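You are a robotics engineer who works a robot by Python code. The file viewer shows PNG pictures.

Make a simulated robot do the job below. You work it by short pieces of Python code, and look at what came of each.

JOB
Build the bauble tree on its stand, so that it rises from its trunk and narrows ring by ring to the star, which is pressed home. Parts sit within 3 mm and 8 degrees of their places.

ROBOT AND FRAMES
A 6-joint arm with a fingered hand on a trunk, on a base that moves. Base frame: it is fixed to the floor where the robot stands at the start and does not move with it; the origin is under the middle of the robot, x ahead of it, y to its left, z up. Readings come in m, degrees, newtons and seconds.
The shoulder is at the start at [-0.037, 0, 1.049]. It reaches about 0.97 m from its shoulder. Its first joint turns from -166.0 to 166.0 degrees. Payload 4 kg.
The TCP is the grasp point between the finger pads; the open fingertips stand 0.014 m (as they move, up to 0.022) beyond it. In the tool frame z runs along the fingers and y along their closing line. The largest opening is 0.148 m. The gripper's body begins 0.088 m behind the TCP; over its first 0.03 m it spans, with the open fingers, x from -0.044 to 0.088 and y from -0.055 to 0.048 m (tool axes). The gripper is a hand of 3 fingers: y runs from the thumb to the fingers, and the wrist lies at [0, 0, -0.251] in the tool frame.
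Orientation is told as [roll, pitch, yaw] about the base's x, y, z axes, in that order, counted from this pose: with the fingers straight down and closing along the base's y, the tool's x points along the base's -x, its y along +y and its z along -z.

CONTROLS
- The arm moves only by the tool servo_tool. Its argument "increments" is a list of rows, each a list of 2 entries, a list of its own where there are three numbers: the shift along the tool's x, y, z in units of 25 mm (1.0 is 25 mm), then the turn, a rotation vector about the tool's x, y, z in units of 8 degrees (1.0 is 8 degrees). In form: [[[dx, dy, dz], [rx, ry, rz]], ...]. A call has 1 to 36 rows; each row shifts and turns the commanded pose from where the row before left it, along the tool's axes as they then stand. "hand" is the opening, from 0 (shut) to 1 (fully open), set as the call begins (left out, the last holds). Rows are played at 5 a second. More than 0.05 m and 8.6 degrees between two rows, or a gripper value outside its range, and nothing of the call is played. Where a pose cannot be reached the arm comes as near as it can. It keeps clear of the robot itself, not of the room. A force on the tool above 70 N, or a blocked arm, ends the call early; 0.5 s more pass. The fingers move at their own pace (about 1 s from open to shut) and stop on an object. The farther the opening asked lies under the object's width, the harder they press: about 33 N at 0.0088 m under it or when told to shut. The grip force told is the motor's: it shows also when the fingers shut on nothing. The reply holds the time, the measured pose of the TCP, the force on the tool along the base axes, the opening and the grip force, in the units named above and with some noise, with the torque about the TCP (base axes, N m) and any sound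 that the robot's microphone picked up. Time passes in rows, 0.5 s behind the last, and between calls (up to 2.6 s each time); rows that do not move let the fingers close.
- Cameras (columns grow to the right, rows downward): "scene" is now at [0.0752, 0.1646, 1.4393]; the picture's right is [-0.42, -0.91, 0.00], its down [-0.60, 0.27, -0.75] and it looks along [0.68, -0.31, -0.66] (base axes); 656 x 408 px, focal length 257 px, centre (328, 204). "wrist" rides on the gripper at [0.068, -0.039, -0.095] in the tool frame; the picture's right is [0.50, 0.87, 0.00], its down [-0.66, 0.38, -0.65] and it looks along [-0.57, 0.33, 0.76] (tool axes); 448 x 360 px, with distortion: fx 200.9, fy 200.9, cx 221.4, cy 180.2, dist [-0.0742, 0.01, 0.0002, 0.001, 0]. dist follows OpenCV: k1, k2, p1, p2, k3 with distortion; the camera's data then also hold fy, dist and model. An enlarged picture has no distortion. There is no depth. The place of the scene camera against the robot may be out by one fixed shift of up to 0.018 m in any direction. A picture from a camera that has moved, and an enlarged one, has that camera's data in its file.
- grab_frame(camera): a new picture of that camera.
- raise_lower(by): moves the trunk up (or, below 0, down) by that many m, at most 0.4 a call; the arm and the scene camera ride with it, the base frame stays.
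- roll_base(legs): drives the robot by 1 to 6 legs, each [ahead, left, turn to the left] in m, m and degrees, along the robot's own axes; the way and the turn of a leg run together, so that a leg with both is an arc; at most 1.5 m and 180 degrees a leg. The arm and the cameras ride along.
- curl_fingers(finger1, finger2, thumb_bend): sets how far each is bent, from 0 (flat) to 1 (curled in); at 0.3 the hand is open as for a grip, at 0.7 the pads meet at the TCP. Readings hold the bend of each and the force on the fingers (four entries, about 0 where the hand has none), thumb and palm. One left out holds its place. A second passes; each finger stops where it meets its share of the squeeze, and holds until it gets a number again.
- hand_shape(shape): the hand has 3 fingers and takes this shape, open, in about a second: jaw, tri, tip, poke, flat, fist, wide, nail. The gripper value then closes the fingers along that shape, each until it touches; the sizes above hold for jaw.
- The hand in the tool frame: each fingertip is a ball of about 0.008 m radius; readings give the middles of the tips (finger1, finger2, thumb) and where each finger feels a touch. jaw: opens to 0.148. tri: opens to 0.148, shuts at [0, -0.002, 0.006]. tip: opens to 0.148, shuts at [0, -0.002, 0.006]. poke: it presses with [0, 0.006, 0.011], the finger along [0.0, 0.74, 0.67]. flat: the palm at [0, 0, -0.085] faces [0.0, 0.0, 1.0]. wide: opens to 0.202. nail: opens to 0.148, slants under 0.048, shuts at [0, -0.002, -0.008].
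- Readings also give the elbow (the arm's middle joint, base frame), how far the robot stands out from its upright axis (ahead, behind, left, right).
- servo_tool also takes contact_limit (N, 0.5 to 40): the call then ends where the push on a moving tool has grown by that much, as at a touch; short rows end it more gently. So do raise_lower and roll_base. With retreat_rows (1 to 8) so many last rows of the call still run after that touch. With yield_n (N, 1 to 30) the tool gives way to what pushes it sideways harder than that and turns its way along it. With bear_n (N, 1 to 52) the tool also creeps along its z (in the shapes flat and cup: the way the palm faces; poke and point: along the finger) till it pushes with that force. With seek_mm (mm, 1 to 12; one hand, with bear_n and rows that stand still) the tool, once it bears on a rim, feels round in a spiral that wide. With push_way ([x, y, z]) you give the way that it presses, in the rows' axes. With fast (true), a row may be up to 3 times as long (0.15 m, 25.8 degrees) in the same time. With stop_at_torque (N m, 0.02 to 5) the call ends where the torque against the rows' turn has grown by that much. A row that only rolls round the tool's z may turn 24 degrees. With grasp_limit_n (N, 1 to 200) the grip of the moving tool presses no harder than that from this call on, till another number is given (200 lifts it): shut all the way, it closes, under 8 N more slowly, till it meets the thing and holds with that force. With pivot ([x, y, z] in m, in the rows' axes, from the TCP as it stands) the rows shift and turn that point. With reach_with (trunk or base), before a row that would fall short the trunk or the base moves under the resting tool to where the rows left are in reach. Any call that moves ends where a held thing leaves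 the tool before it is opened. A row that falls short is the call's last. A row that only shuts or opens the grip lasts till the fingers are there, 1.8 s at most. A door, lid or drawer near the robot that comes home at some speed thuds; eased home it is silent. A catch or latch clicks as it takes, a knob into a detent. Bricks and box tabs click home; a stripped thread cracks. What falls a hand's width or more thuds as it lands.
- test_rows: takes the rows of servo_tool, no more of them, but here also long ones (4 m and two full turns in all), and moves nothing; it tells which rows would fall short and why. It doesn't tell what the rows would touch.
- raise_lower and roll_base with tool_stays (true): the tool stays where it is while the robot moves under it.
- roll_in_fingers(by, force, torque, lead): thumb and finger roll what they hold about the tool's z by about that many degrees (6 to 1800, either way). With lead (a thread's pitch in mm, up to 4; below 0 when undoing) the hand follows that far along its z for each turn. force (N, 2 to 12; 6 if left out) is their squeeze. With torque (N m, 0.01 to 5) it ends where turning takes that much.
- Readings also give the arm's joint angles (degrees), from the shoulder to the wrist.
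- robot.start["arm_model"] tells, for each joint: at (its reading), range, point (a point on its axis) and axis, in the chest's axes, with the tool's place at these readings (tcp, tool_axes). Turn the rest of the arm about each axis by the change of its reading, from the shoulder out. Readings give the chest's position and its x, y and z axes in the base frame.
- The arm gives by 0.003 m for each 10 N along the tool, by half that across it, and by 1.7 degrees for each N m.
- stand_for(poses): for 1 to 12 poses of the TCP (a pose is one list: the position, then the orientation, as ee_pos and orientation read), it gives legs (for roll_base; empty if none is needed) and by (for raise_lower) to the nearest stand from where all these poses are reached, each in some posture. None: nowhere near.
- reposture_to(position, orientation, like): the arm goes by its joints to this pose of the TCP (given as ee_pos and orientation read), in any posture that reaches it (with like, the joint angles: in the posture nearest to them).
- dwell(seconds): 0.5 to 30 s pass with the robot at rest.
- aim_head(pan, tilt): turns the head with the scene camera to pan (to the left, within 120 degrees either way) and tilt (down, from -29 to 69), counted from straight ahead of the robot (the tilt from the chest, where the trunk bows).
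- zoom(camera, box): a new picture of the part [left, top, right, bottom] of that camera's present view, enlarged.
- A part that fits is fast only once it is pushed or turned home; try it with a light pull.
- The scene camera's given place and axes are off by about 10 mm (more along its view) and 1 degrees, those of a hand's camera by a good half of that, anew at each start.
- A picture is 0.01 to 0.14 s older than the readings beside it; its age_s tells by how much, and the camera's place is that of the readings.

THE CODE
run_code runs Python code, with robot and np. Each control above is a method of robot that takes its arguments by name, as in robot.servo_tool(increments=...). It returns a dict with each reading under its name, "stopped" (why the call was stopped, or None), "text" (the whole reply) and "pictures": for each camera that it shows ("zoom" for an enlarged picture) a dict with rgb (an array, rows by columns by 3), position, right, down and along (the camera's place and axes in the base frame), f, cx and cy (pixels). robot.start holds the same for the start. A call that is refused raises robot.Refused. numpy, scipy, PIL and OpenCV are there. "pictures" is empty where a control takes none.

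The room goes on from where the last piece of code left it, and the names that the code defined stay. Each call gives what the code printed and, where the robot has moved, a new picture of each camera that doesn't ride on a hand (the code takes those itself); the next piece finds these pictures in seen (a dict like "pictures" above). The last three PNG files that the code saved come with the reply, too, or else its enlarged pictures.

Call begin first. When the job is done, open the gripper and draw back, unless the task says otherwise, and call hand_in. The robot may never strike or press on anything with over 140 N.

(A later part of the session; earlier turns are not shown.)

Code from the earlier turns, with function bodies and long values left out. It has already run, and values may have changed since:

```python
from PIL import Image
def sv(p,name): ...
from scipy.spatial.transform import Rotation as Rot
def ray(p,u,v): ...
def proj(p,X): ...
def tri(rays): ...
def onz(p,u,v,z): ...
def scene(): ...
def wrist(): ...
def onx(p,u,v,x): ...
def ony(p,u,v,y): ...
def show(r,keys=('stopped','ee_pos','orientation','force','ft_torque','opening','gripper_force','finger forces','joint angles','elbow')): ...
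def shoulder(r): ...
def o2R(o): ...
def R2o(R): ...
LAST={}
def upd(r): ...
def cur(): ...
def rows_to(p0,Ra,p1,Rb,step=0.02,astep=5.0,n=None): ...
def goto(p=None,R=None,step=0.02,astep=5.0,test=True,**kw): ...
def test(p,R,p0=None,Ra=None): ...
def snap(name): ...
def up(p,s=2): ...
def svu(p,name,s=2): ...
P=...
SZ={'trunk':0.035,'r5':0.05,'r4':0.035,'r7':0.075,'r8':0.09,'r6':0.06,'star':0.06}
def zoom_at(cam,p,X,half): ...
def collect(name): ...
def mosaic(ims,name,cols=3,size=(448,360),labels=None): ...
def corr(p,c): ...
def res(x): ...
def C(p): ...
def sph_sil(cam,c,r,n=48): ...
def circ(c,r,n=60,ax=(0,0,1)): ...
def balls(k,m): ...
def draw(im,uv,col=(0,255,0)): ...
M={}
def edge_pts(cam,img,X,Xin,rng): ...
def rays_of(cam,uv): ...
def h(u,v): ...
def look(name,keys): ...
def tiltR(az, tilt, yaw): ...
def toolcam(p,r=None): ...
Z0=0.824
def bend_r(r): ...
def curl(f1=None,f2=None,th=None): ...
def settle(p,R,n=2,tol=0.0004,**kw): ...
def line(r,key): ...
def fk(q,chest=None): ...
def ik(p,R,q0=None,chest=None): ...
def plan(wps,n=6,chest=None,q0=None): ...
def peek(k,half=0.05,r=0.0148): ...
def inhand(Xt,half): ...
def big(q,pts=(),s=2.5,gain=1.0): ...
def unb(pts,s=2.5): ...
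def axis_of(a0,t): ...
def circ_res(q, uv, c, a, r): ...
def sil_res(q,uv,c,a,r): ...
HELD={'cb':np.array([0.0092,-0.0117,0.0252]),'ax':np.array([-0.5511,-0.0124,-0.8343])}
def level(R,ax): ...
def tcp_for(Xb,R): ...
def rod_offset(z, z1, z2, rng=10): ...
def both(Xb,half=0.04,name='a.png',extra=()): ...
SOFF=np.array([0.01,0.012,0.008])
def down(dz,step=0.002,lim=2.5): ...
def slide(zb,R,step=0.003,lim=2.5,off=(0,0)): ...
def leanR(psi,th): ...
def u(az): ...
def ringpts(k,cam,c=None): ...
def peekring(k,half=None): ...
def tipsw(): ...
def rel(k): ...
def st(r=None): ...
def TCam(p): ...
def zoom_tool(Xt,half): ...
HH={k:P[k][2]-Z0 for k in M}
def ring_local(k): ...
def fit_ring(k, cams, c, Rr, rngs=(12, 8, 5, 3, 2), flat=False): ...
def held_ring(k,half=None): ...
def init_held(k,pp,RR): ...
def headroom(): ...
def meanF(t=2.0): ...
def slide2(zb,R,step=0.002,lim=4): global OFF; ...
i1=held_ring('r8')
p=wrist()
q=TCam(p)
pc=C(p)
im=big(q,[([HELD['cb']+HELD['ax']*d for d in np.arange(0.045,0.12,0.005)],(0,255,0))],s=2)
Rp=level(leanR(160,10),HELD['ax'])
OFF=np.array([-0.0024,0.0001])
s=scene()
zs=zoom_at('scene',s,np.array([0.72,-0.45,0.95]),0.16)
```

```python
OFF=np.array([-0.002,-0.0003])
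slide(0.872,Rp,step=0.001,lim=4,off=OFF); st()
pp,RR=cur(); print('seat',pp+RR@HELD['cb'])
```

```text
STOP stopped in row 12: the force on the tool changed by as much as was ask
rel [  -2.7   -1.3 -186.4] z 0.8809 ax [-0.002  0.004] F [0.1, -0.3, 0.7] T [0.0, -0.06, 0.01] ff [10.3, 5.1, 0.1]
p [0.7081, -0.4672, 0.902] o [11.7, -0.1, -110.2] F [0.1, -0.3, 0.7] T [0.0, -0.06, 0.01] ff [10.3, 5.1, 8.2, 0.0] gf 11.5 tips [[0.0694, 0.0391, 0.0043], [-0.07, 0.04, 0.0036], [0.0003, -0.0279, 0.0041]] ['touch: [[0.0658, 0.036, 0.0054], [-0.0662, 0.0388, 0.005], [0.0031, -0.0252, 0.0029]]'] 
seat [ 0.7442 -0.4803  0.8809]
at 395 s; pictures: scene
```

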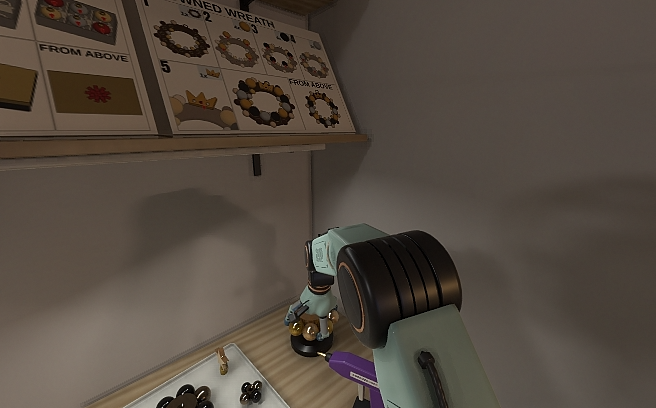

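```python
curl(bend_r(0.084),bend_r(0.084),bend_r(0.033)); st()
curl(bend_r(0.098),bend_r(0.098),bend_r(0.040)); st()
p0,Ra=cur()
goto(p0+0.008*u(160)+[0,0,0.004],step=0.003,contact_limit=4)
goto(p0+0.012*u(160)+[0,0,0.055],step=0.005,contact_limit=4); st()
upd(robot.dwell(seconds=0.5)); pc=C(wrist()); zr=C(zoom_at('wrist',pc,[*P['rodt'][:2],0.90],0.085))
Rr0=Ra@HELD['Rr']; c8,R8,e,ims=fit_ring('r8',[zr],np.array([0.7445,-0.4795,0.879]),Rr0); print(c8,R8[:,2],e)
goto(p0+0.06*u(150)+[0,0,0.13],step=0.012); st()
Image.fromarray(ims[0]).save('a.png')
```

```text
p [0.7077, -0.466, 0.9008] o [11.4, -0.3, -110.2] F [-2.2, 0.4, -1.3] T [-0.01, 0.0, -0.02] ff [0.1, 0.0, 3.0, 0.1] gf 1.6 tips [[0.0727, 0.0411, 0.0037], [-0.0743, 0.0417, 0.003], [0.0003, -0.0272, 0.003]] ['touch: [-, -, [-0.0005, -0.0235, 0.0015]]'] 
p [0.7081, -0.4671, 0.9009] o [11.4, -0.3, -110.2] F [0.5, -0.1, -0.2] T [-0.04, 0.03, 0.0] ff [0.0, 0.1, 0.0, 0.1] gf 0.0 tips [[0.0856, 0.0488, -0.0037], [-0.0853, 0.0492, -0.0029], [-0.0006, -0.0369, 0.0041]] [] 
p [0.6961, -0.4641, 0.957] o [11.5, -0.3, -110.2] F [0.0, -0.2, -0.5] T [-0.01, -0.04, 0.02] ff [0.1, 0.1, 0.0, 0.0] gf 0.0 tips [[0.0856, 0.0488, -0.0037], [-0.0853, 0.0492, -0.0029], [-0.0002, -0.0366, 0.0033]] [] 
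[ 0.7457 -0.4814  0.88  ] [-0.0025 -0.0038  1.    ] 0.17240561337351565
p [0.6546, -0.4353, 1.03] o [11.5, -0.3, -110.2] F [0.5, -0.1, 0.9] T [0.01, 0.0, 0.04] ff [0.0, 0.0, 0.0, 0.1] gf 0.0 tips [[0.0856, 0.0488, -0.0037], [-0.0853, 0.0492, -0.0029], [-0.0002, -0.0366, 0.0033]] []
at 403 s; pictures: scene, a.png
```

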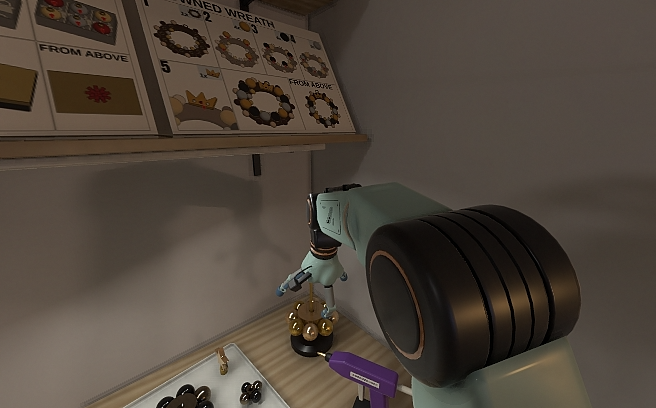

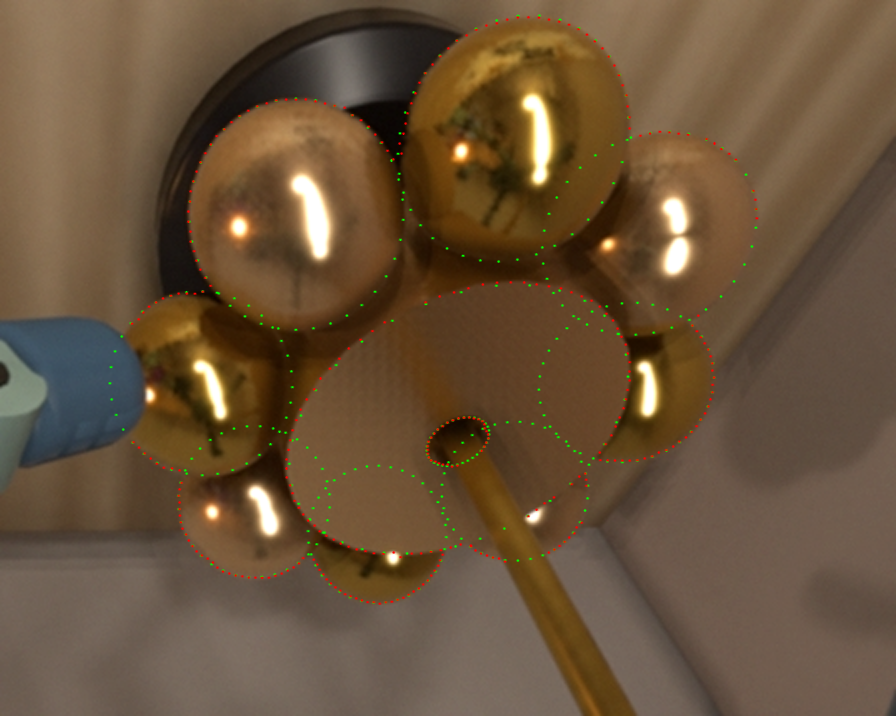

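```python
RM=[]
def rod_meas(z1=1.0,z2=1.055):
    upd(robot.dwell(seconds=0.5)); pc=C(wrist()); z=zoom_at('wrist',pc,[*P['rodt'][:2],(z1+z2)/2],(z2-z1)*0.7)
    if z is None: print('rod not in view'); return
    z=C(z); n,o=rod_offset(z,z1,z2); m=np.median(o,0); print('n',n[:2].round(2),'off mm %.2f'%(m[1]*1000),'sd %.2f'%(o[:,1].std()*1000),'w %.1f'%(m[2]*1000))
    RM.append((n[:2],n[:2]@P['rodt'][:2]+m[1])); im=z['rgb'].astype(np.uint8).copy(); draw(im,proj(z,[P['rodt']-[0,0,d] for d in np.arange(0,0.07,0.005)])); return im
ims=[]
goto([0.64,-0.40,1.04],o2R([0,-20,-40]),step=0.012); ims.append(rod_meas())
goto([0.72,-0.34,1.03],o2R([0,-20,-100]),step=0.012); ims.append(rod_meas())
A=np.array([r[0] for r in RM]);b=np.array([r[1] for r in RM]); xy=np.linalg.lstsq(A,b,rcond=None)[0]; print(xy,P['rodt'])
mosaic(ims,'a.png',cols=2)
```

```text
n [0.46 0.89] off mm -1.90 sd 0.04 w 7.4
n [0.98 0.21] off mm -2.05 sd 0.06 w 7.3
[ 0.745  -0.4803] [ 0.7469 -0.4791  1.0673]
at 410 s; pictures: scene, a.png
```

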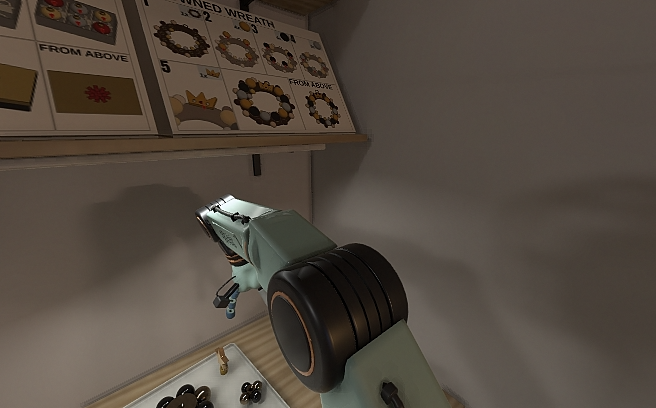

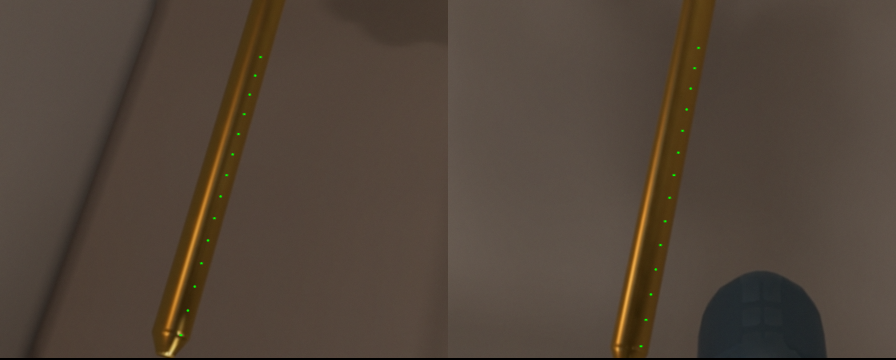

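```python
P['rodt'][:2]=[0.7448,-0.480]
def refit(k,half=None):
    upd(robot.dwell(seconds=0.5)); pc=C(wrist()); z=C(zoom_at('wrist',pc,P[k]-[0,0,HH[k]/2],half or SZ[k]))
    c,Rr,e,ims=fit_ring(k,[z],np.array([*P[k][:2],Z0]),Rot.from_euler('z',M[k][3]).as_matrix(),flat=True)
    ph=np.arctan2(Rr[1,0],Rr[0,0]); print(k,'moved mm',((c[:2]-P[k][:2])*1000).round(1),'z',c[2].round(4),'deg %.1f'%((np.degrees(ph-M[k][3])+180)%360-180),'err %.2f'%e)
    P[k][:2]=c[:2]; M[k][3]=ph; return ims[0]
def grasp_geo(k,psi,th,gam,hf):
    n=int(k[1]); rs,Rc=M[k][:2]; rv=Rc*np.cos(np.pi/n)+np.sqrt((rs+0.007)**2-(Rc*np.sin(np.pi/n))**2)
    rf=rv*np.sin(np.radians(gam))/0.866; Rg=leanR(psi,th)
    G=np.array([*P[k][:2],Z0+hf])+u(psi)*rv*np.cos(np.radians(gam))
    return G-Rg@np.array([0,rf/2,0.006]),Rg,rf,rv
def near_az(k,az,valley):
    n=int(k[1]); a=np.degrees(M[k][3])+(180/n if valley else 0); return a+360/n*round((az-a)/(360/n))
k='r7'; psi=near_az(k,132,False); pg,Rg,rf,rv=grasp_geo(k,psi,10,540/7,0.0225); print(psi,pg,rf,rv)
w1=pg+0.008*u(psi)
plan([([0.70,-0.2,1.0],Rg),(w1+[0,0,0.06],Rg),(pg,Rg)])
goto([0.70,-0.2,1.0],Rg); curl(bend_r(rf+0.012),bend_r(rf+0.012),bend_r(0.030)); goto(w1+[0,0,0.055],Rg); settle(w1+[0,0,0.055],Rg); st()
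im=refit(k); pc=C(wrist())
mosaic([im,big(pc,[(ringpts(kk,pc),(0,255,0)) for kk in ('r6','r5','r4')],s=2)],'a.png',cols=2,size=(896,720))
robot.aim_head(pan=0,tilt=48)
```

```text
131.84143968393386 [ 0.7227 -0.0951  0.8467] 0.06582701525228123 0.05847221573634043
[ 0.7 -0.2  1. ] q [ -6.  13.  83. -10.  67.  58.] err 0.0 min|q5| 67  elbow [ 0.332 -0.206  1.313] wrist [ 0.671 -0.168  1.247]
[ 0.717 -0.089  0.907] q [-18.  23.  82. -15.  60.  73.] err 0.0 min|q5| 60  elbow [ 0.38  -0.163  1.274] wrist [ 0.688 -0.057  1.154]
[ 0.723 -0.095  0.847] q [-17.  28.  85. -16.  53.  74.] err 0.0 min|q5| 53  elbow [ 0.401 -0.159  1.254] wrist [ 0.694 -0.063  1.094]
p [0.7174, -0.0877, 0.9013] o [10.1, 0.0, -138.3] F [-0.3, 0.9, 0.9] T [0.0, 0.0, 0.02] ff [0.1, 0.0, 0.1, 0.0] gf 0.0 tips [[0.0679, 0.0391, 0.0067], [-0.0683, 0.0387, 0.0058], [0.0006, -0.0318, 0.0061]] [] 
r7 moved mm [-0.6 -0.8] z 0.824 deg 0.0 err 0.08
at 420 s; pictures: scene, a.png
```

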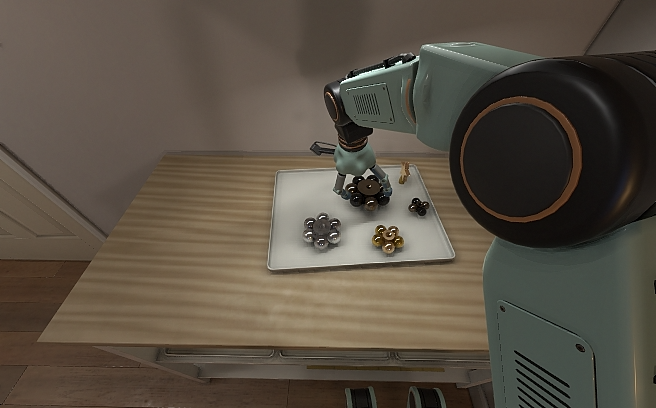

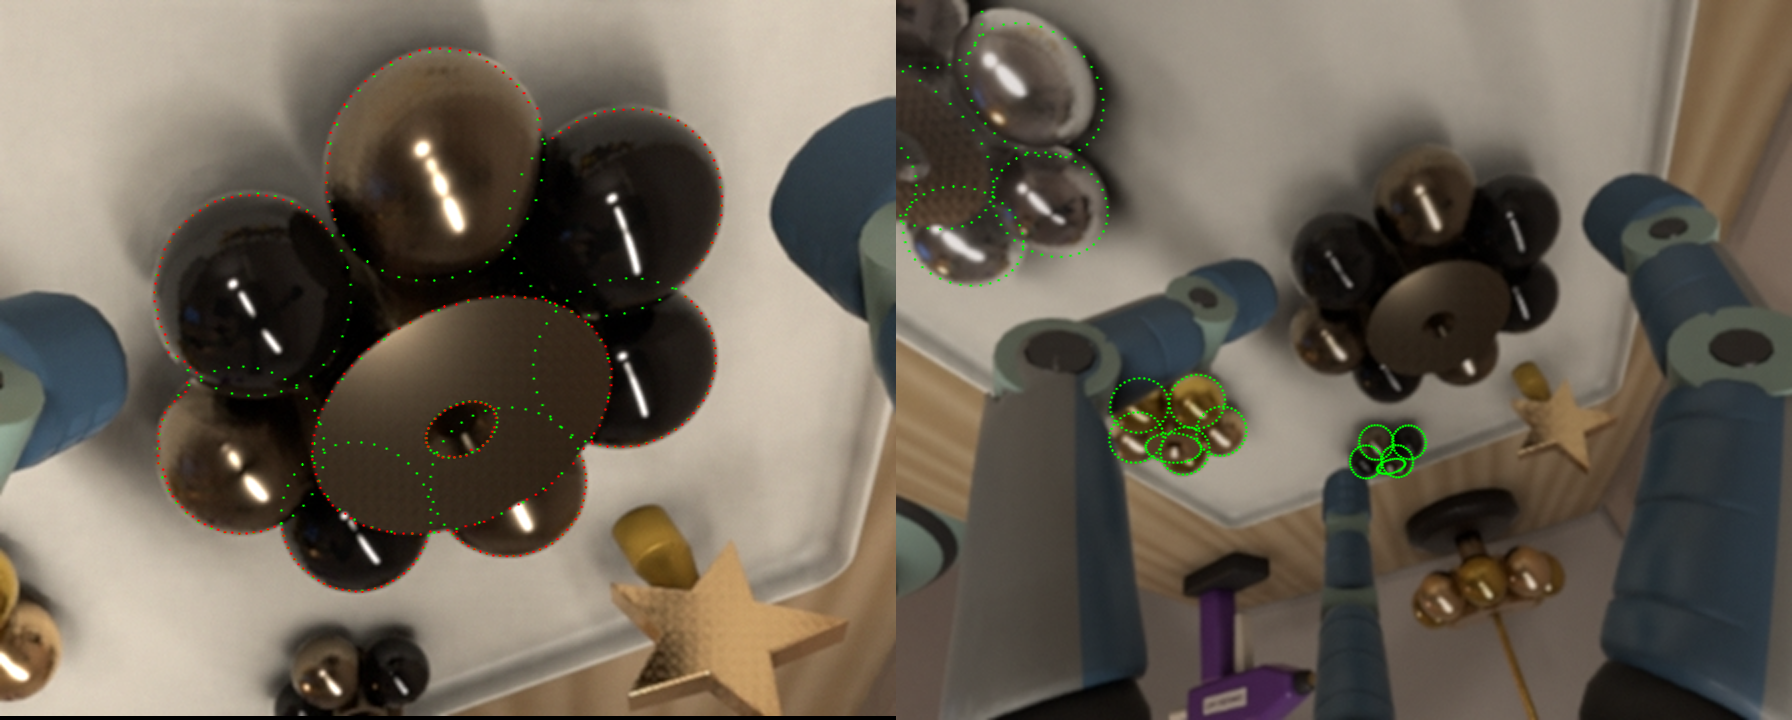

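```python
pg,Rg,rf,rv=grasp_geo(k,psi,10,540/7,0.0228); w1=pg+0.008*u(psi)
goto(w1+[0,0,0.02],Rg,step=0.004,contact_limit=3); settle(w1+[0,0,0.02],Rg,tol=0.0008)
goto(w1,Rg,step=0.002,contact_limit=3); upd(robot.dwell(seconds=0.5)); st(); rel(k)
curl(bend_r(rf+0.008),bend_r(rf+0.008))
goto(pg+0.0025*u(psi),step=0.002,contact_limit=3); upd(robot.dwell(seconds=0.5))
curl(bend_r(rf+0.003),bend_r(rf+0.003)); st(); rel(k); print(pg)
```

```text
p [0.7179, -0.0902, 0.8463] o [9.8, 0.2, -137.9] F [0.4, -0.4, -0.2] T [-0.02, 0.02, -0.02] ff [0.0, 0.0, 0.0, 0.1] gf 0.0 tips [[0.0679, 0.0391, 0.0067], [-0.0683, 0.0387, 0.0058], [0.0006, -0.0318, 0.0061]] [] 
  az 53.4 r 0.0702 h 0.0226 gaps [0.015  0.0168]
  az 210.1 r 0.0688 h 0.0229 gaps [0.0141 0.0155]
  az 131.0 r 0.0838 h 0.0109 gaps [0.0194 0.0465]
p [0.7191, -0.0924, 0.8489] o [9.8, 0.3, -138.2] F [0.2, -0.2, -0.2] T [0.03, 0.02, 0.02] ff [0.2, 0.0, 0.0, 0.0] gf 0.0 tips [[0.06, 0.0356, 0.0066], [-0.0598, 0.0342, 0.0057], [0.0006, -0.0318, 0.0061]] [] 
  az 55.7 r 0.0619 h 0.0248 gaps [0.0091 0.0106]
  az 206.4 r 0.0619 h 0.0248 gaps [0.0079 0.0118]
  az 131.3 r 0.0814 h 0.0135 gaps [0.0165 0.0444]
[ 0.722  -0.0959  0.847 ]
at 432 s; pictures: scene
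```

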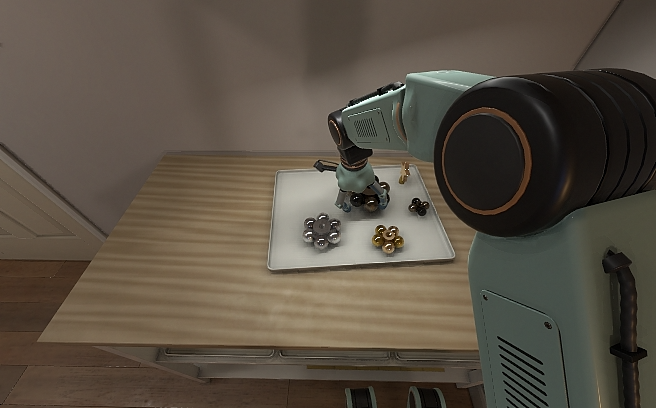

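```python
def fine(p,R=None,n=4,tol=0.0008,**kw):
    for i in range(n):
        p0,Ra=cur()
        if np.linalg.norm(p0-p)<tol: break
        goto(p0+(p-p0)*(0.8 if np.linalg.norm(p0-p)<0.005 else 1),R,step=0.002,**kw); upd(robot.dwell(seconds=0.5))
fine(pg+0.0005*u(psi)-[0,0,0.0005],contact_limit=3); rel(k)
for d in (0.0005,-0.0015,-0.003):
    curl(bend_r(rf+d),bend_r(rf+d)); st()
    if min(LAST['finger forces'][:2])>1.5: break
for rr in (0.027,0.025,0.023,0.021):
    curl(th=bend_r(rr)); st()
    if LAST['finger forces'][4]>1: break
rel(k)
```

```text
az 51.8 r 0.0614 h 0.0241 gaps [0.0072 0.0115]
  az 212.8 r 0.0598 h 0.0228 gaps [0.0052 0.011 ]
  az 130.8 r 0.0761 h 0.0121 gaps [0.0116 0.0399]
p [0.723, -0.0961, 0.8475] o [9.8, 0.3, -138.2] F [-0.8, 0.8, -0.1] T [0.0, 0.04, 0.01] ff [0.5, 0.8, 0.0, 0.0] gf 1.0 tips [[0.0591, 0.0341, 0.0061], [-0.0581, 0.0331, 0.0049], [0.0006, -0.0318, 0.0061]] ['touch: [[0.0528, 0.031, 0.0059], [-0.0538, 0.0331, 0.0067], -]'] 
p [0.7231, -0.096, 0.8474] o [9.8, 0.3, -138.2] F [0.0, -0.3, 0.8] T [-0.02, 0.02, 0.0] ff [3.8, 3.8, 0.1, 0.0] gf 3.7 tips [[0.0566, 0.032, 0.0047], [-0.0571, 0.0329, 0.0045], [0.0006, -0.0318, 0.0061]] ['touch: [[0.0522, 0.0301, 0.0054], [-0.0526, 0.0312, 0.005], -]'] 
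p [0.7232, -0.0963, 0.8456] o [9.9, 0.3, -138.3] F [0.6, 0.2, 0.3] T [-0.01, -0.03, -0.02] ff [2.6, 3.2, 0.1, 0.0] gf 2.4 tips [[0.0577, 0.0348, 0.0055], [-0.0563, 0.0335, 0.006], [-0.0006, -0.0281, 0.0056]] ['touch: [[0.0533, 0.0334, 0.0058], [-0.0523, 0.0346, 0.0064], -]'] 
p [0.7231, -0.0958, 0.8458] o [9.8, 0.3, -138.2] F [0.6, 1.2, 1.2] T [0.02, -0.07, -0.01] ff [3.2, 2.3, 1.3, 0.1] gf 3.4 tips [[0.0549, 0.0295, 0.0062], [-0.0596, 0.0303, 0.0055], [-0.0005, -0.0281, 0.007]] ['touch: [[0.0502, 0.0291, 0.0063], [-0.0542, 0.0317, 0.0063], [-0.0008, -0.022, 0.0047]]'] 
  az 57.6 r 0.0579 h 0.0210 gaps [0.0045 0.0089]
  az 207.4 r 0.0607 h 0.0212 gaps [0.0073 0.0097]
  az 131.5 r 0.0724 h 0.0101 gaps [0.0086 0.0379]
at 440 s; pictures: scene
```

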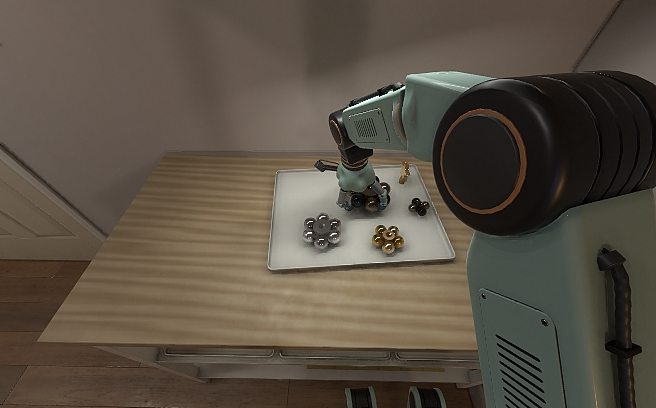

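```python
p0,Ra=cur(); init_held(k,p0,Ra)
curl(bend_r(rf-0.0045),bend_r(rf-0.0045)); st()
goto(p0+[0,0,0.010],step=0.001); upd(robot.dwell(seconds=2)); st()
i1=held_ring(k); upd(robot.dwell(seconds=5)); st(); i2=held_ring(k)
mosaic([i1,i2],'a.png',cols=2,size=(896,720))
```

```text
p [0.7231, -0.0962, 0.8453] o [9.8, 0.3, -138.2] F [0.4, 0.2, 0.5] T [0.03, 0.02, -0.01] ff [8.5, 8.8, 1.3, 0.0] gf 9.3 tips [[0.0566, 0.0323, 0.005], [-0.0555, 0.0336, 0.0064], [-0.0005, -0.026, 0.0068]] ['touch: [[0.053, 0.0312, 0.0049], [-0.0512, 0.0318, 0.0061], [0.0001, -0.0189, 0.0036]]'] 
p [0.7226, -0.0962, 0.8563] o [9.8, 0.3, -138.2] F [-0.3, -0.3, 0.3] T [0.0, 0.05, 0.03] ff [8.6, 8.9, 1.3, 0.1] gf 9.6 tips [[0.0566, 0.0323, 0.005], [-0.0555, 0.0336, 0.0064], [-0.0005, -0.026, 0.0068]] ['touch: [[0.0529, 0.0313, 0.0051], [-0.0516, 0.0319, 0.0058], [-0.0003, -0.02, 0.0052]]'] 
in hand [0.0009 0.0411 0.0269] ax [-0.0039  0.1689 -0.9856] err 0.09 moved mm [ 1.9 -0.4 -2.4] deg [-0.1  0.5 -0. ]
p [0.7226, -0.0962, 0.8563] o [9.8, 0.3, -138.2] F [-0.7, -0.9, -1.0] T [0.02, 0.04, -0.01] ff [8.5, 9.0, 1.3, 0.1] gf 9.1 tips [[0.0566, 0.0323, 0.005], [-0.0555, 0.0336, 0.0064], [-0.0005, -0.026, 0.0068]] ['touch: [[0.0532, 0.0313, 0.0042], [-0.0509, 0.0323, 0.0061], [-0.0002, -0.0189, 0.004]]'] 
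in hand [0.0009 0.0411 0.0268] ax [-0.0032  0.1694 -0.9855] err 0.10 moved mm [ 0.  0. -0.] deg [ 0.  -0.1  0. ]
at 451 s; pictures: scene, a.png
```

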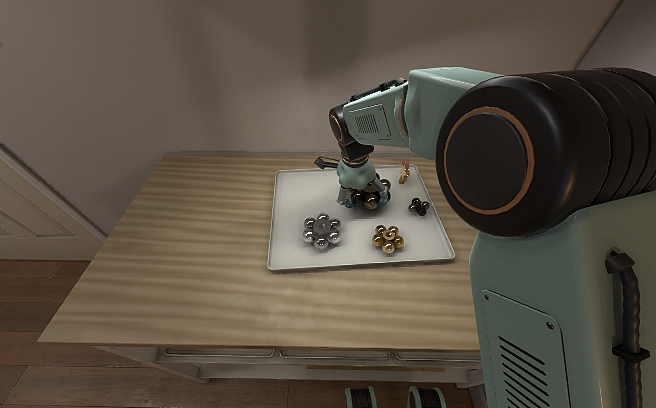

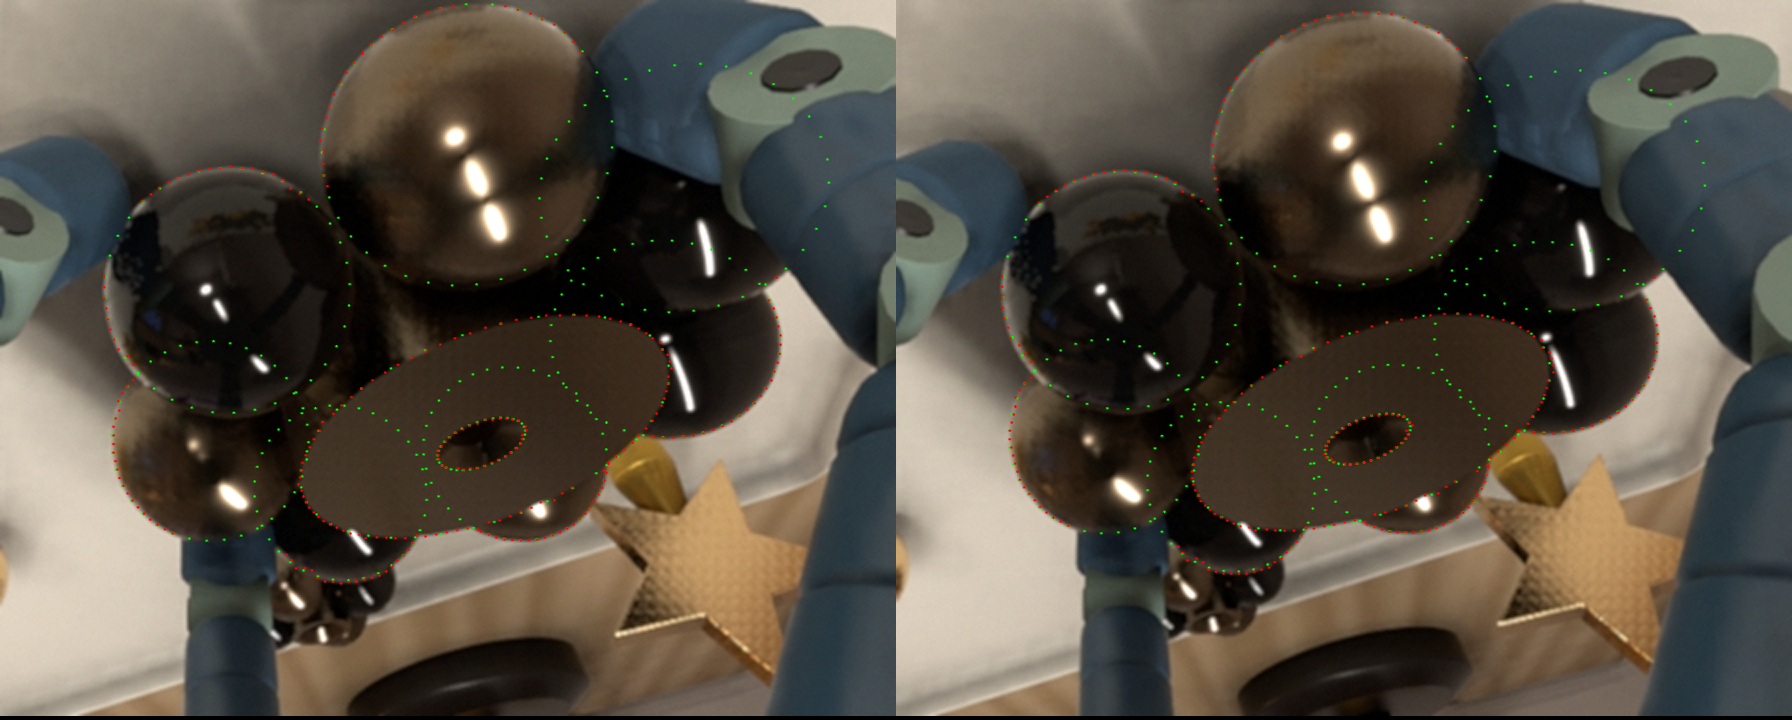

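```python
def carry(k,psi_p=160,th=10,clear=0.006,Rp=None):
    if Rp is None: Rp=level(leanR(psi_p,th),HELD['ax'])
    p0,Ra=cur(); stg=tcp_for(P['rodt']+0.10*u(psi_p)+[0,0,clear],Rp); w=tcp_for(P['rodt']+[0,0,clear],Rp)
    plan([([*p0[:2],0.97],Ra),([0.62,-0.24,1.06],Rp),(stg,Rp),(w,Rp)])
    assert (w-0.251*Rp[:,2])[2]<1.345
    goto([*p0[:2],0.97],step=0.01); goto([0.62,-0.24,1.06],Rp,step=0.015); goto(stg,Rp,step=0.012); settle(stg,Rp,tol=0.001); st()
    return Rp
Rp=carry(k); i1=held_ring(k); Rp=level(Rp,HELD['ax'])
robot.aim_head(pan=-42,tilt=20)
def over(Rp,psi_p=160,clear=0.006):
    w=tcp_for(P['rodt']+[0,0,clear],Rp)
    goto(w+0.02*u(psi_p),Rp,step=0.005,contact_limit=3); upd(robot.dwell(seconds=0.5)); goto(w,Rp,step=0.003,contact_limit=3); upd(robot.dwell(seconds=0.5)); fine(w,n=2,tol=0.001,contact_limit=3)
    pp,RR=cur(); print('over',((pp+RR@HELD['cb']-P['rodt'])*1000).round(1),'wrist',pp-0.251*RR[:,2],LAST['force'])
over(Rp)
s=scene(); zs=zoom_at('scene',s,P['rodt']+SOFF-[0,0,0.06],0.17); sv(zs,'a.png')
```

```text
[ 0.723 -0.096  0.97 ] q [-17.  21.  75. -13.  69.  70.] err 0.0 min|q5| 56  elbow [ 0.368 -0.169  1.284] wrist [ 0.693 -0.065  1.217]
[ 0.62 -0.24  1.06] q [ 1. -3. 95. -3. 67. 20.] err 0.0 min|q5| 66  elbow [ 0.236 -0.22   1.352] wrist [ 0.58  -0.225  1.307]
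[ 0.608 -0.431  1.093] q [ 30.   3.  84.   7.  74. -10.] err 0.0 min|q5| 68  elbow [ 0.265 -0.247  1.342] wrist [ 0.569 -0.416  1.34 ]
[ 0.702 -0.465  1.093] q [28. 20. 57.  6. 83. -7.] err 0.0 min|q5| 75  elbow [ 0.355 -0.297  1.289] wrist [ 0.663 -0.45   1.34 ]
p [0.6082, -0.4316, 1.0937] o [9.8, -0.2, -109.8] F [0.0, -0.6, 0.3] T [-0.01, 0.05, -0.03] ff [9.9, 10.2, 2.0, 0.0] gf 10.7 tips [[0.0549, 0.0299, 0.0057], [-0.0573, 0.0312, 0.006], [-0.0004, -0.0281, 0.0069]] ['touch: [[0.0517, 0.0279, 0.0077], [-0.0533, 0.0298, 0.0064], [0.0001, -0.0216, 0.0054]]'] 
in hand [-0.0011  0.0375  0.029 ] ax [ 0.0121  0.2266 -0.9739] err 0.08 moved mm [-2.  -3.6  2.2] deg [ 3.3 -0.8 -0.6]
over [0.  0.2 6.2] wrist [ 0.6506 -0.4491  1.338 ] [-0.1, -0.5, -0.4]
at 473 s; pictures: scene, a.png
```

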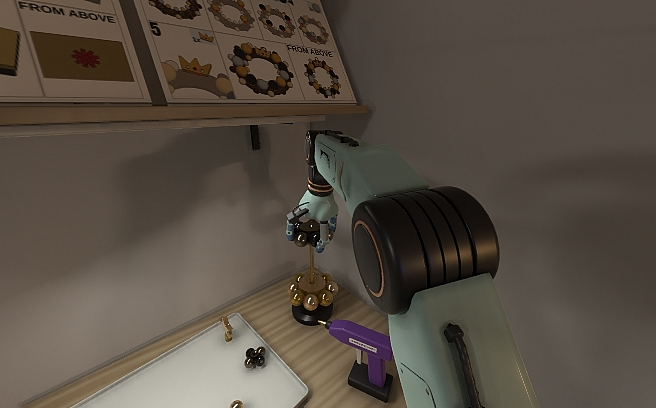

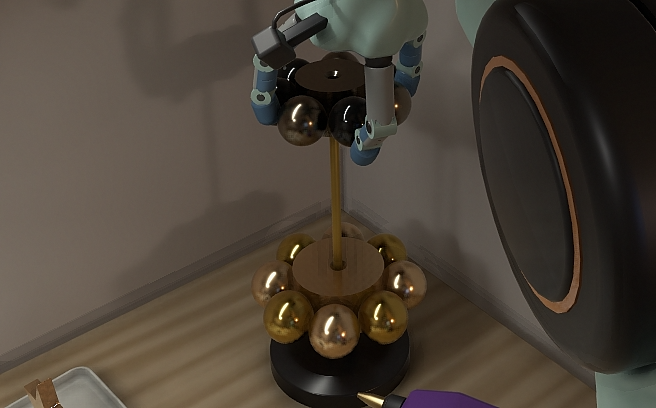

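```python
st(); i1=held_ring(k); Rp=level(Rp,HELD['ax']); w=tcp_for(P['rodt']+[0,0,0.005],Rp); fine(w,Rp,n=2,tol=0.001,contact_limit=3)
OFF=np.zeros(2)
for zb in (1.066,1.058,1.048,1.035):
    if slide2(zb,Rp,step=0.001,lim=3): break
i2=held_ring(k); mosaic([i1,i2],'a.png',cols=2,size=(896,720))
```

```text
p [0.7046, -0.4645, 1.0934] o [12.9, 0.9, -109.8] F [-0.1, -0.5, -0.4] T [-0.03, 0.02, -0.02] ff [10.1, 10.4, 2.0, 0.1] gf 10.7 tips [[0.0549, 0.0299, 0.0057], [-0.0573, 0.0312, 0.006], [-0.0004, -0.0281, 0.0069]] ['touch: [[0.0507, 0.0295, 0.0071], [-0.0533, 0.03, 0.0059], [0.0007, -0.0209, 0.0051]]'] 
in hand [-0.0013  0.0375  0.0292] ax [ 0.0119  0.2298 -0.9732] err 0.06 moved mm [-0.2  0.   0.1] deg [ 0.2  0.  -0.1]
rel [-0.7  1.4  0.1] z 1.0674 ax [-0.004 -0.006] F [0.6, 0.0, 0.2] T [0.01, 0.06, 0.02] ff [10.1, 10.3, 0.1]
rel [ 0.7 -1.3 -8.2] z 1.0591 ax [0.002 0.002] F [-0.3, 1.0, -0.4] T [-0.01, -0.01, 0.02] ff [10.3, 10.5, 0.0]
rel [ -0.5   1.3 -20.3] z 1.0470 ax [0.002 0.002] F [-0.1, 0.1, -0.7] T [0.02, -0.02, 0.0] ff [5.4, 5.4, 0.0]
rel [ -0.5   1.1 -32.8] z 1.0345 ax [ 0.001 -0.001] F [0.6, 0.3, -0.4] T [0.01, -0.02, 0.06] ff [5.8, 4.6, 0.0]
in hand [-0.0025  0.0384  0.0286] ax [ 0.0298  0.2485 -0.9682] err 0.08 moved mm [-1.3  0.9 -0.5] deg [ 1.1 -0.9 -0.8]
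at 487 s; pictures: scene, a.png
```

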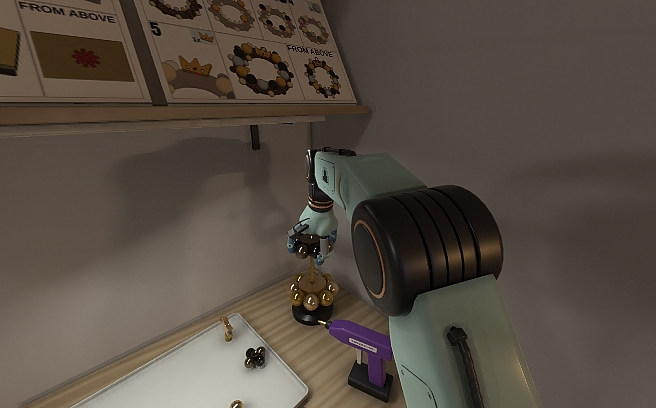

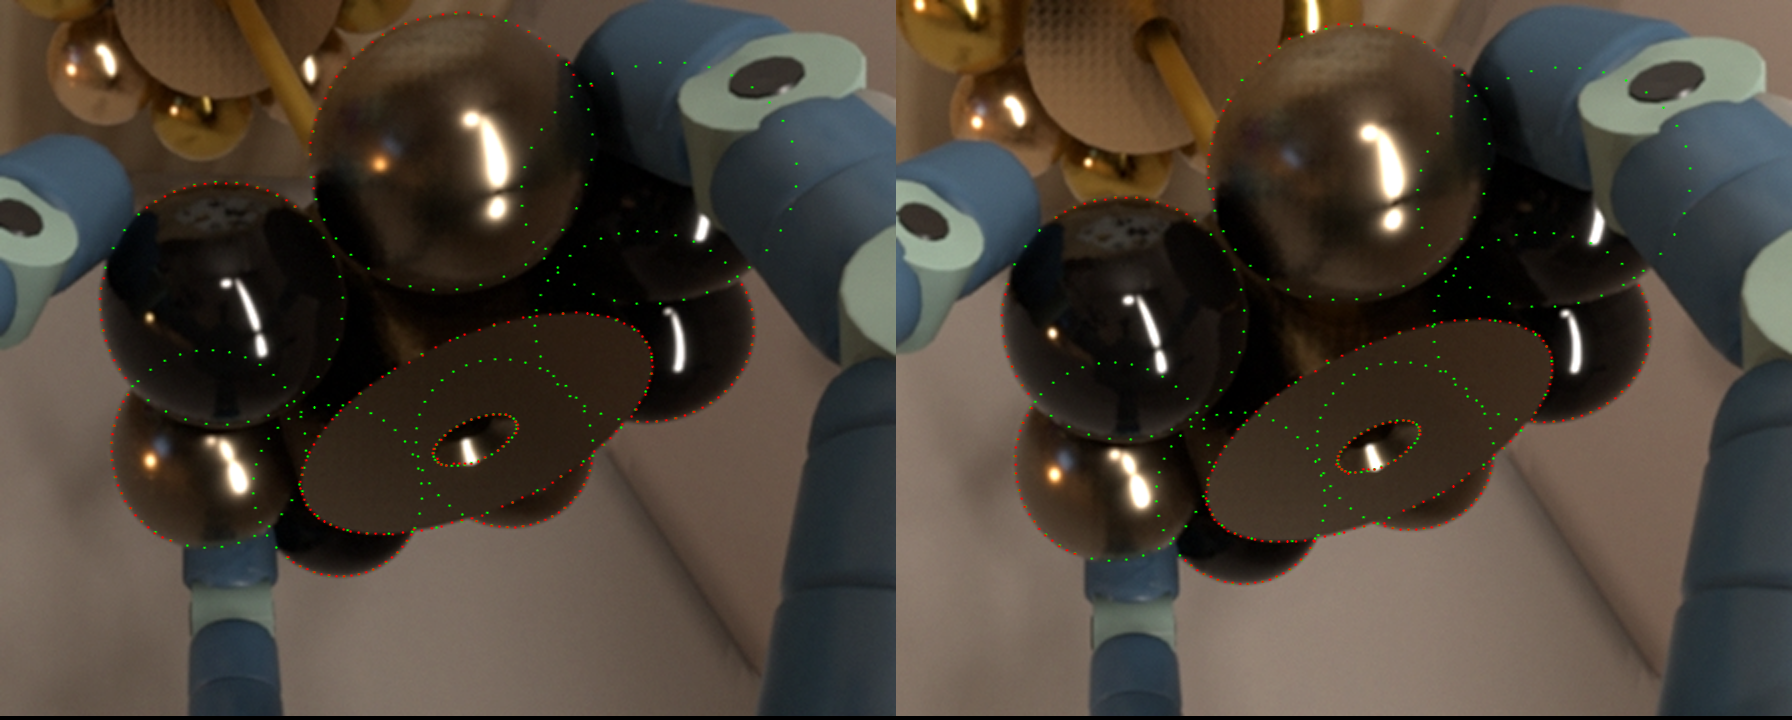

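```python
for zb in (1.015,0.995,0.975,0.955,0.935):
    Rp=level(Rp,HELD['ax'])
    if slide2(zb,Rp) and LAST['force'][2]>2: break
    i1=held_ring(k)
Rp=level(Rp,HELD['ax']); slide(0.917,Rp,step=0.001,lim=4,off=OFF); st(); i1=held_ring(k); pp,RR=cur(); print('seat',pp+RR@HELD['cb'])
Image.fromarray(i1).save('a.png')
```

```text
rel [ -0.8  -0.8 -52.7] z 1.0146 ax [0.012 0.001] F [0.3, -0.6, -0.2] T [0.01, 0.02, 0.03] ff [5.5, 4.7, 0.0]
in hand [-0.0028  0.0384  0.0289] ax [ 0.0289  0.2506 -0.9677] err 0.09 moved mm [-0.3 -0.   0.2] deg [ 0.1 -0.   0.2]
rel [  0.1  -1.5 -71.8] z 0.9954 ax [ 0.003 -0.002] F [0.0, 0.1, 0.1] T [-0.02, -0.01, 0.05] ff [5.1, 4.8, 0.0]
in hand [-0.0029  0.0383  0.0288] ax [ 0.0283  0.2531 -0.967 ] err 0.08 moved mm [-0.2 -0.  -0. ] deg [0.1 0.  0.1]
rel [ -1.5  -0.9 -92.8] z 0.9744 ax [ 0.004 -0.003] F [0.4, 0.0, -0.1] T [0.01, -0.04, 0.04] ff [5.1, 4.8, 0.0]
in hand [-0.0031  0.0384  0.0288] ax [ 0.0298  0.2504 -0.9677] err 0.09 moved mm [-0.2  0.1 -0. ] deg [-0.2 -0.1 -0.1]
rel [   1.5    1.3 -112.6] z 0.9547 ax [0.002 0.001] F [-0.3, 0.3, 0.4] T [0.01, 0.0, -0.04] ff [4.7, 5.1, 0.0]
in hand [-0.0033  0.0377  0.029 ] ax [ 0.0291  0.2641 -0.9641] err 0.09 moved mm [-0.2 -0.7  0.2] deg [ 0.8 -0.1  0.5]
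rel [  -1.7   -0.1 -132.2] z 0.9351 ax [ 0.01 -0.  ] F [0.6, -0.4, -1.0] T [-0.01, -0.04, 0.0] ff [5.2, 4.7, 0.0]
in hand [-0.0031  0.0379  0.0289] ax [ 0.0291  0.2617 -0.9647] err 0.10 moved mm [ 0.2  0.2 -0.1] deg [-0.1  0.1 -0.3]
STOP stopped in row 15: the force on the tool changed by as much as was ask
rel [  -0.6   -1.3 -143.2] z 0.9241 ax [0.005 0.003] F [0.4, -0.2, 0.3] T [0.01, -0.05, 0.0] ff [5.1, 4.8, 0.0]
p [0.7037, -0.4637, 0.9423] o [15.0, 1.4, -110.0] F [0.4, -0.2, 0.3] T [0.01, -0.05, 0.0] ff [5.1, 4.8, 1.0, 0.0] gf 5.5 tips [[0.0547, 0.0315, 0.0061], [-0.0593, 0.0329, 0.0036], [0.0, -0.0262, 0.0068]] ['touch: [[0.0488, 0.0306, 0.008], [-0.0553, 0.0322, 0.0052], [-0.0011, -0.0193, 0.0049]]'] 
in hand [-0.0031  0.0378  0.0286] ax [ 0.0277  0.258  -0.9658] err 0.07 moved mm [-0.  -0.1 -0.3] deg [-0.2  0.1  0.1]
seat [ 0.744  -0.4812  0.9243]
at 506 s; pictures: scene, a.png
```

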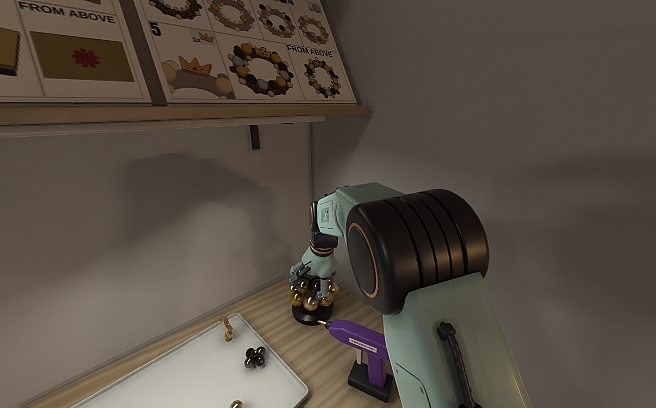

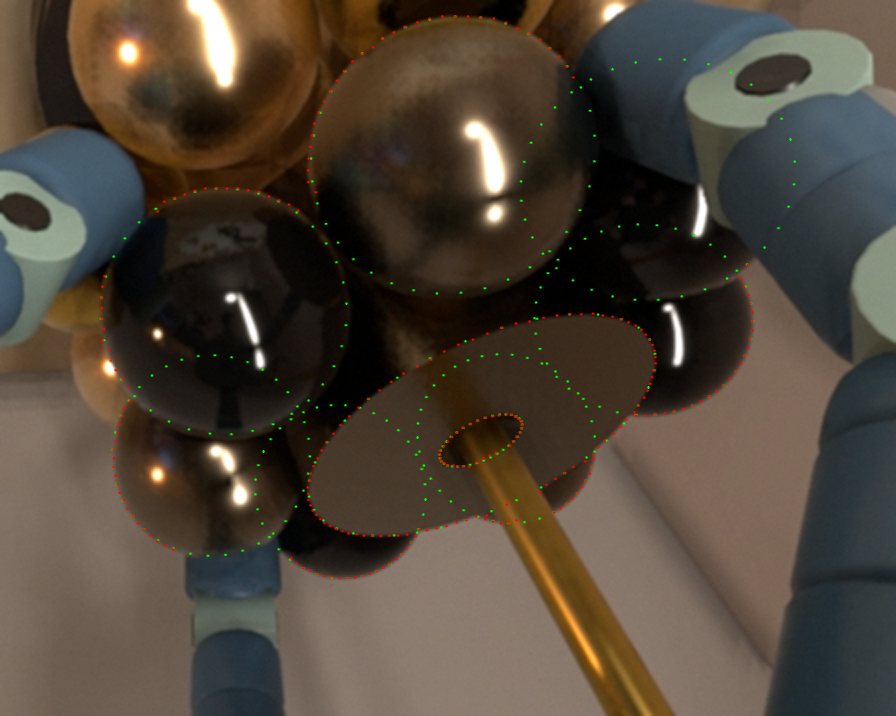

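```python
SEAT={}
def release(k,rf,rt,psi_p=160,zexp=None,up=0.05):
    curl(th=bend_r(rt)); curl(bend_r(rf+0.003),bend_r(rf+0.003)); curl(bend_r(rf+0.012),bend_r(rf+0.012)); st()
    p0,Ra=cur(); c0=p0+Ra@HELD['cb']
    goto(p0+0.007*u(psi_p)+[0,0,0.005],step=0.003,contact_limit=4)
    goto(p0+0.014*u(psi_p)+[0,0,up],step=0.005,contact_limit=4); st()
    upd(robot.dwell(seconds=0.5)); pc=C(wrist()); zr=C(zoom_at('wrist',pc,c0+[0,0,HH[k]/2],SZ[k]))
    c,Rr,e,ims=fit_ring(k,[zr],c0,Ra@HELD['Rr']); print('placed',c,Rr[:,2],e); SEAT[k]=(c,Rr)
    p1=p0+0.08*u(150); p1[2]=min(max(p0[2]+0.09,1.04),1.08); goto(p1,step=0.01)
    return ims[0]
SEAT['r8']=(c8,R8)
i1=release(k,rf,0.036)
k='r6'; psi=near_az(k,114,False); pg,Rg,rf,rv=grasp_geo(k,psi,10,90,0.022); print(psi,pg,rf,rv)
w1=pg+0.006*u(psi)
plan([([0.64,-0.15,1.02],Rg),(w1+[0,0,0.06],Rg),(pg,Rg)])
goto([0.64,-0.15,1.02],Rg); curl(bend_r(rf+0.012),bend_r(rf+0.012),bend_r(0.037)); goto(w1+[0,0,0.06],Rg); settle(w1+[0,0,0.06],Rg,tol=0.001); st()
i2=refit(k); mosaic([i1,i2],'a.png',cols=2,size=(896,720))
robot.aim_head(pan=-10,tilt=45)
```

```text
p [0.7037, -0.4637, 0.942] o [15.1, 1.5, -110.1] F [-0.4, -0.3, 0.3] T [-0.01, 0.03, 0.01] ff [0.0, 0.0, 0.0, 0.0] gf 0.0 tips [[0.068, 0.039, 0.0055], [-0.0679, 0.0379, 0.0055], [-0.0011, -0.0382, 0.0069]] [] 
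p [0.6897, -0.4585, 0.9933] o [15.0, 1.5, -110.3] F [1.0, -0.4, 0.1] T [-0.01, -0.01, 0.0] ff [0.0, 0.0, 0.0, 0.0] gf 0.1 tips [[0.068, 0.039, 0.0055], [-0.0673, 0.0398, 0.0056], [0.0004, -0.0365, 0.0045]] [] 
placed [ 0.7456 -0.4807  0.9239] [-0.0051 -0.0051  1.    ] 0.11906140411658411
113.66324965598741 [0.6139 0.022  0.8472] 0.053737937260024474 0.046537053667181194
[ 0.64 -0.15  1.02] q [-15.   7.  89. -13.  72.  85.] err 0.0 min|q5| 59  elbow [ 0.293 -0.199  1.332] wrist [ 0.623 -0.11   1.267]
[0.612 0.027 0.907] q [-35.  20.  91. -18.  63. 110.] err 0.0 min|q5| 63  elbow [ 0.341 -0.126  1.293] wrist [0.594 0.067 1.154]
[0.614 0.022 0.847] q [-33.  24.  95. -20.  55. 111.] err 0.0 min|q5| 55  elbow [ 0.36  -0.116  1.277] wrist [0.596 0.062 1.094]
p [0.6117, 0.0275, 0.9081] o [10.1, 0.2, -156.5] F [-0.1, 0.4, 0.2] T [0.0, -0.02, -0.02] ff [0.1, 0.0, 0.0, 0.0] gf 0.1 tips [[0.0582, 0.0331, 0.0066], [-0.0578, 0.0339, 0.0057], [0.0004, -0.0379, 0.0054]] [] 
r6 moved mm [-0.4  1.8] z 0.8239 deg 4.0 err 0.09
at 527 s; pictures: scene, a.png
```

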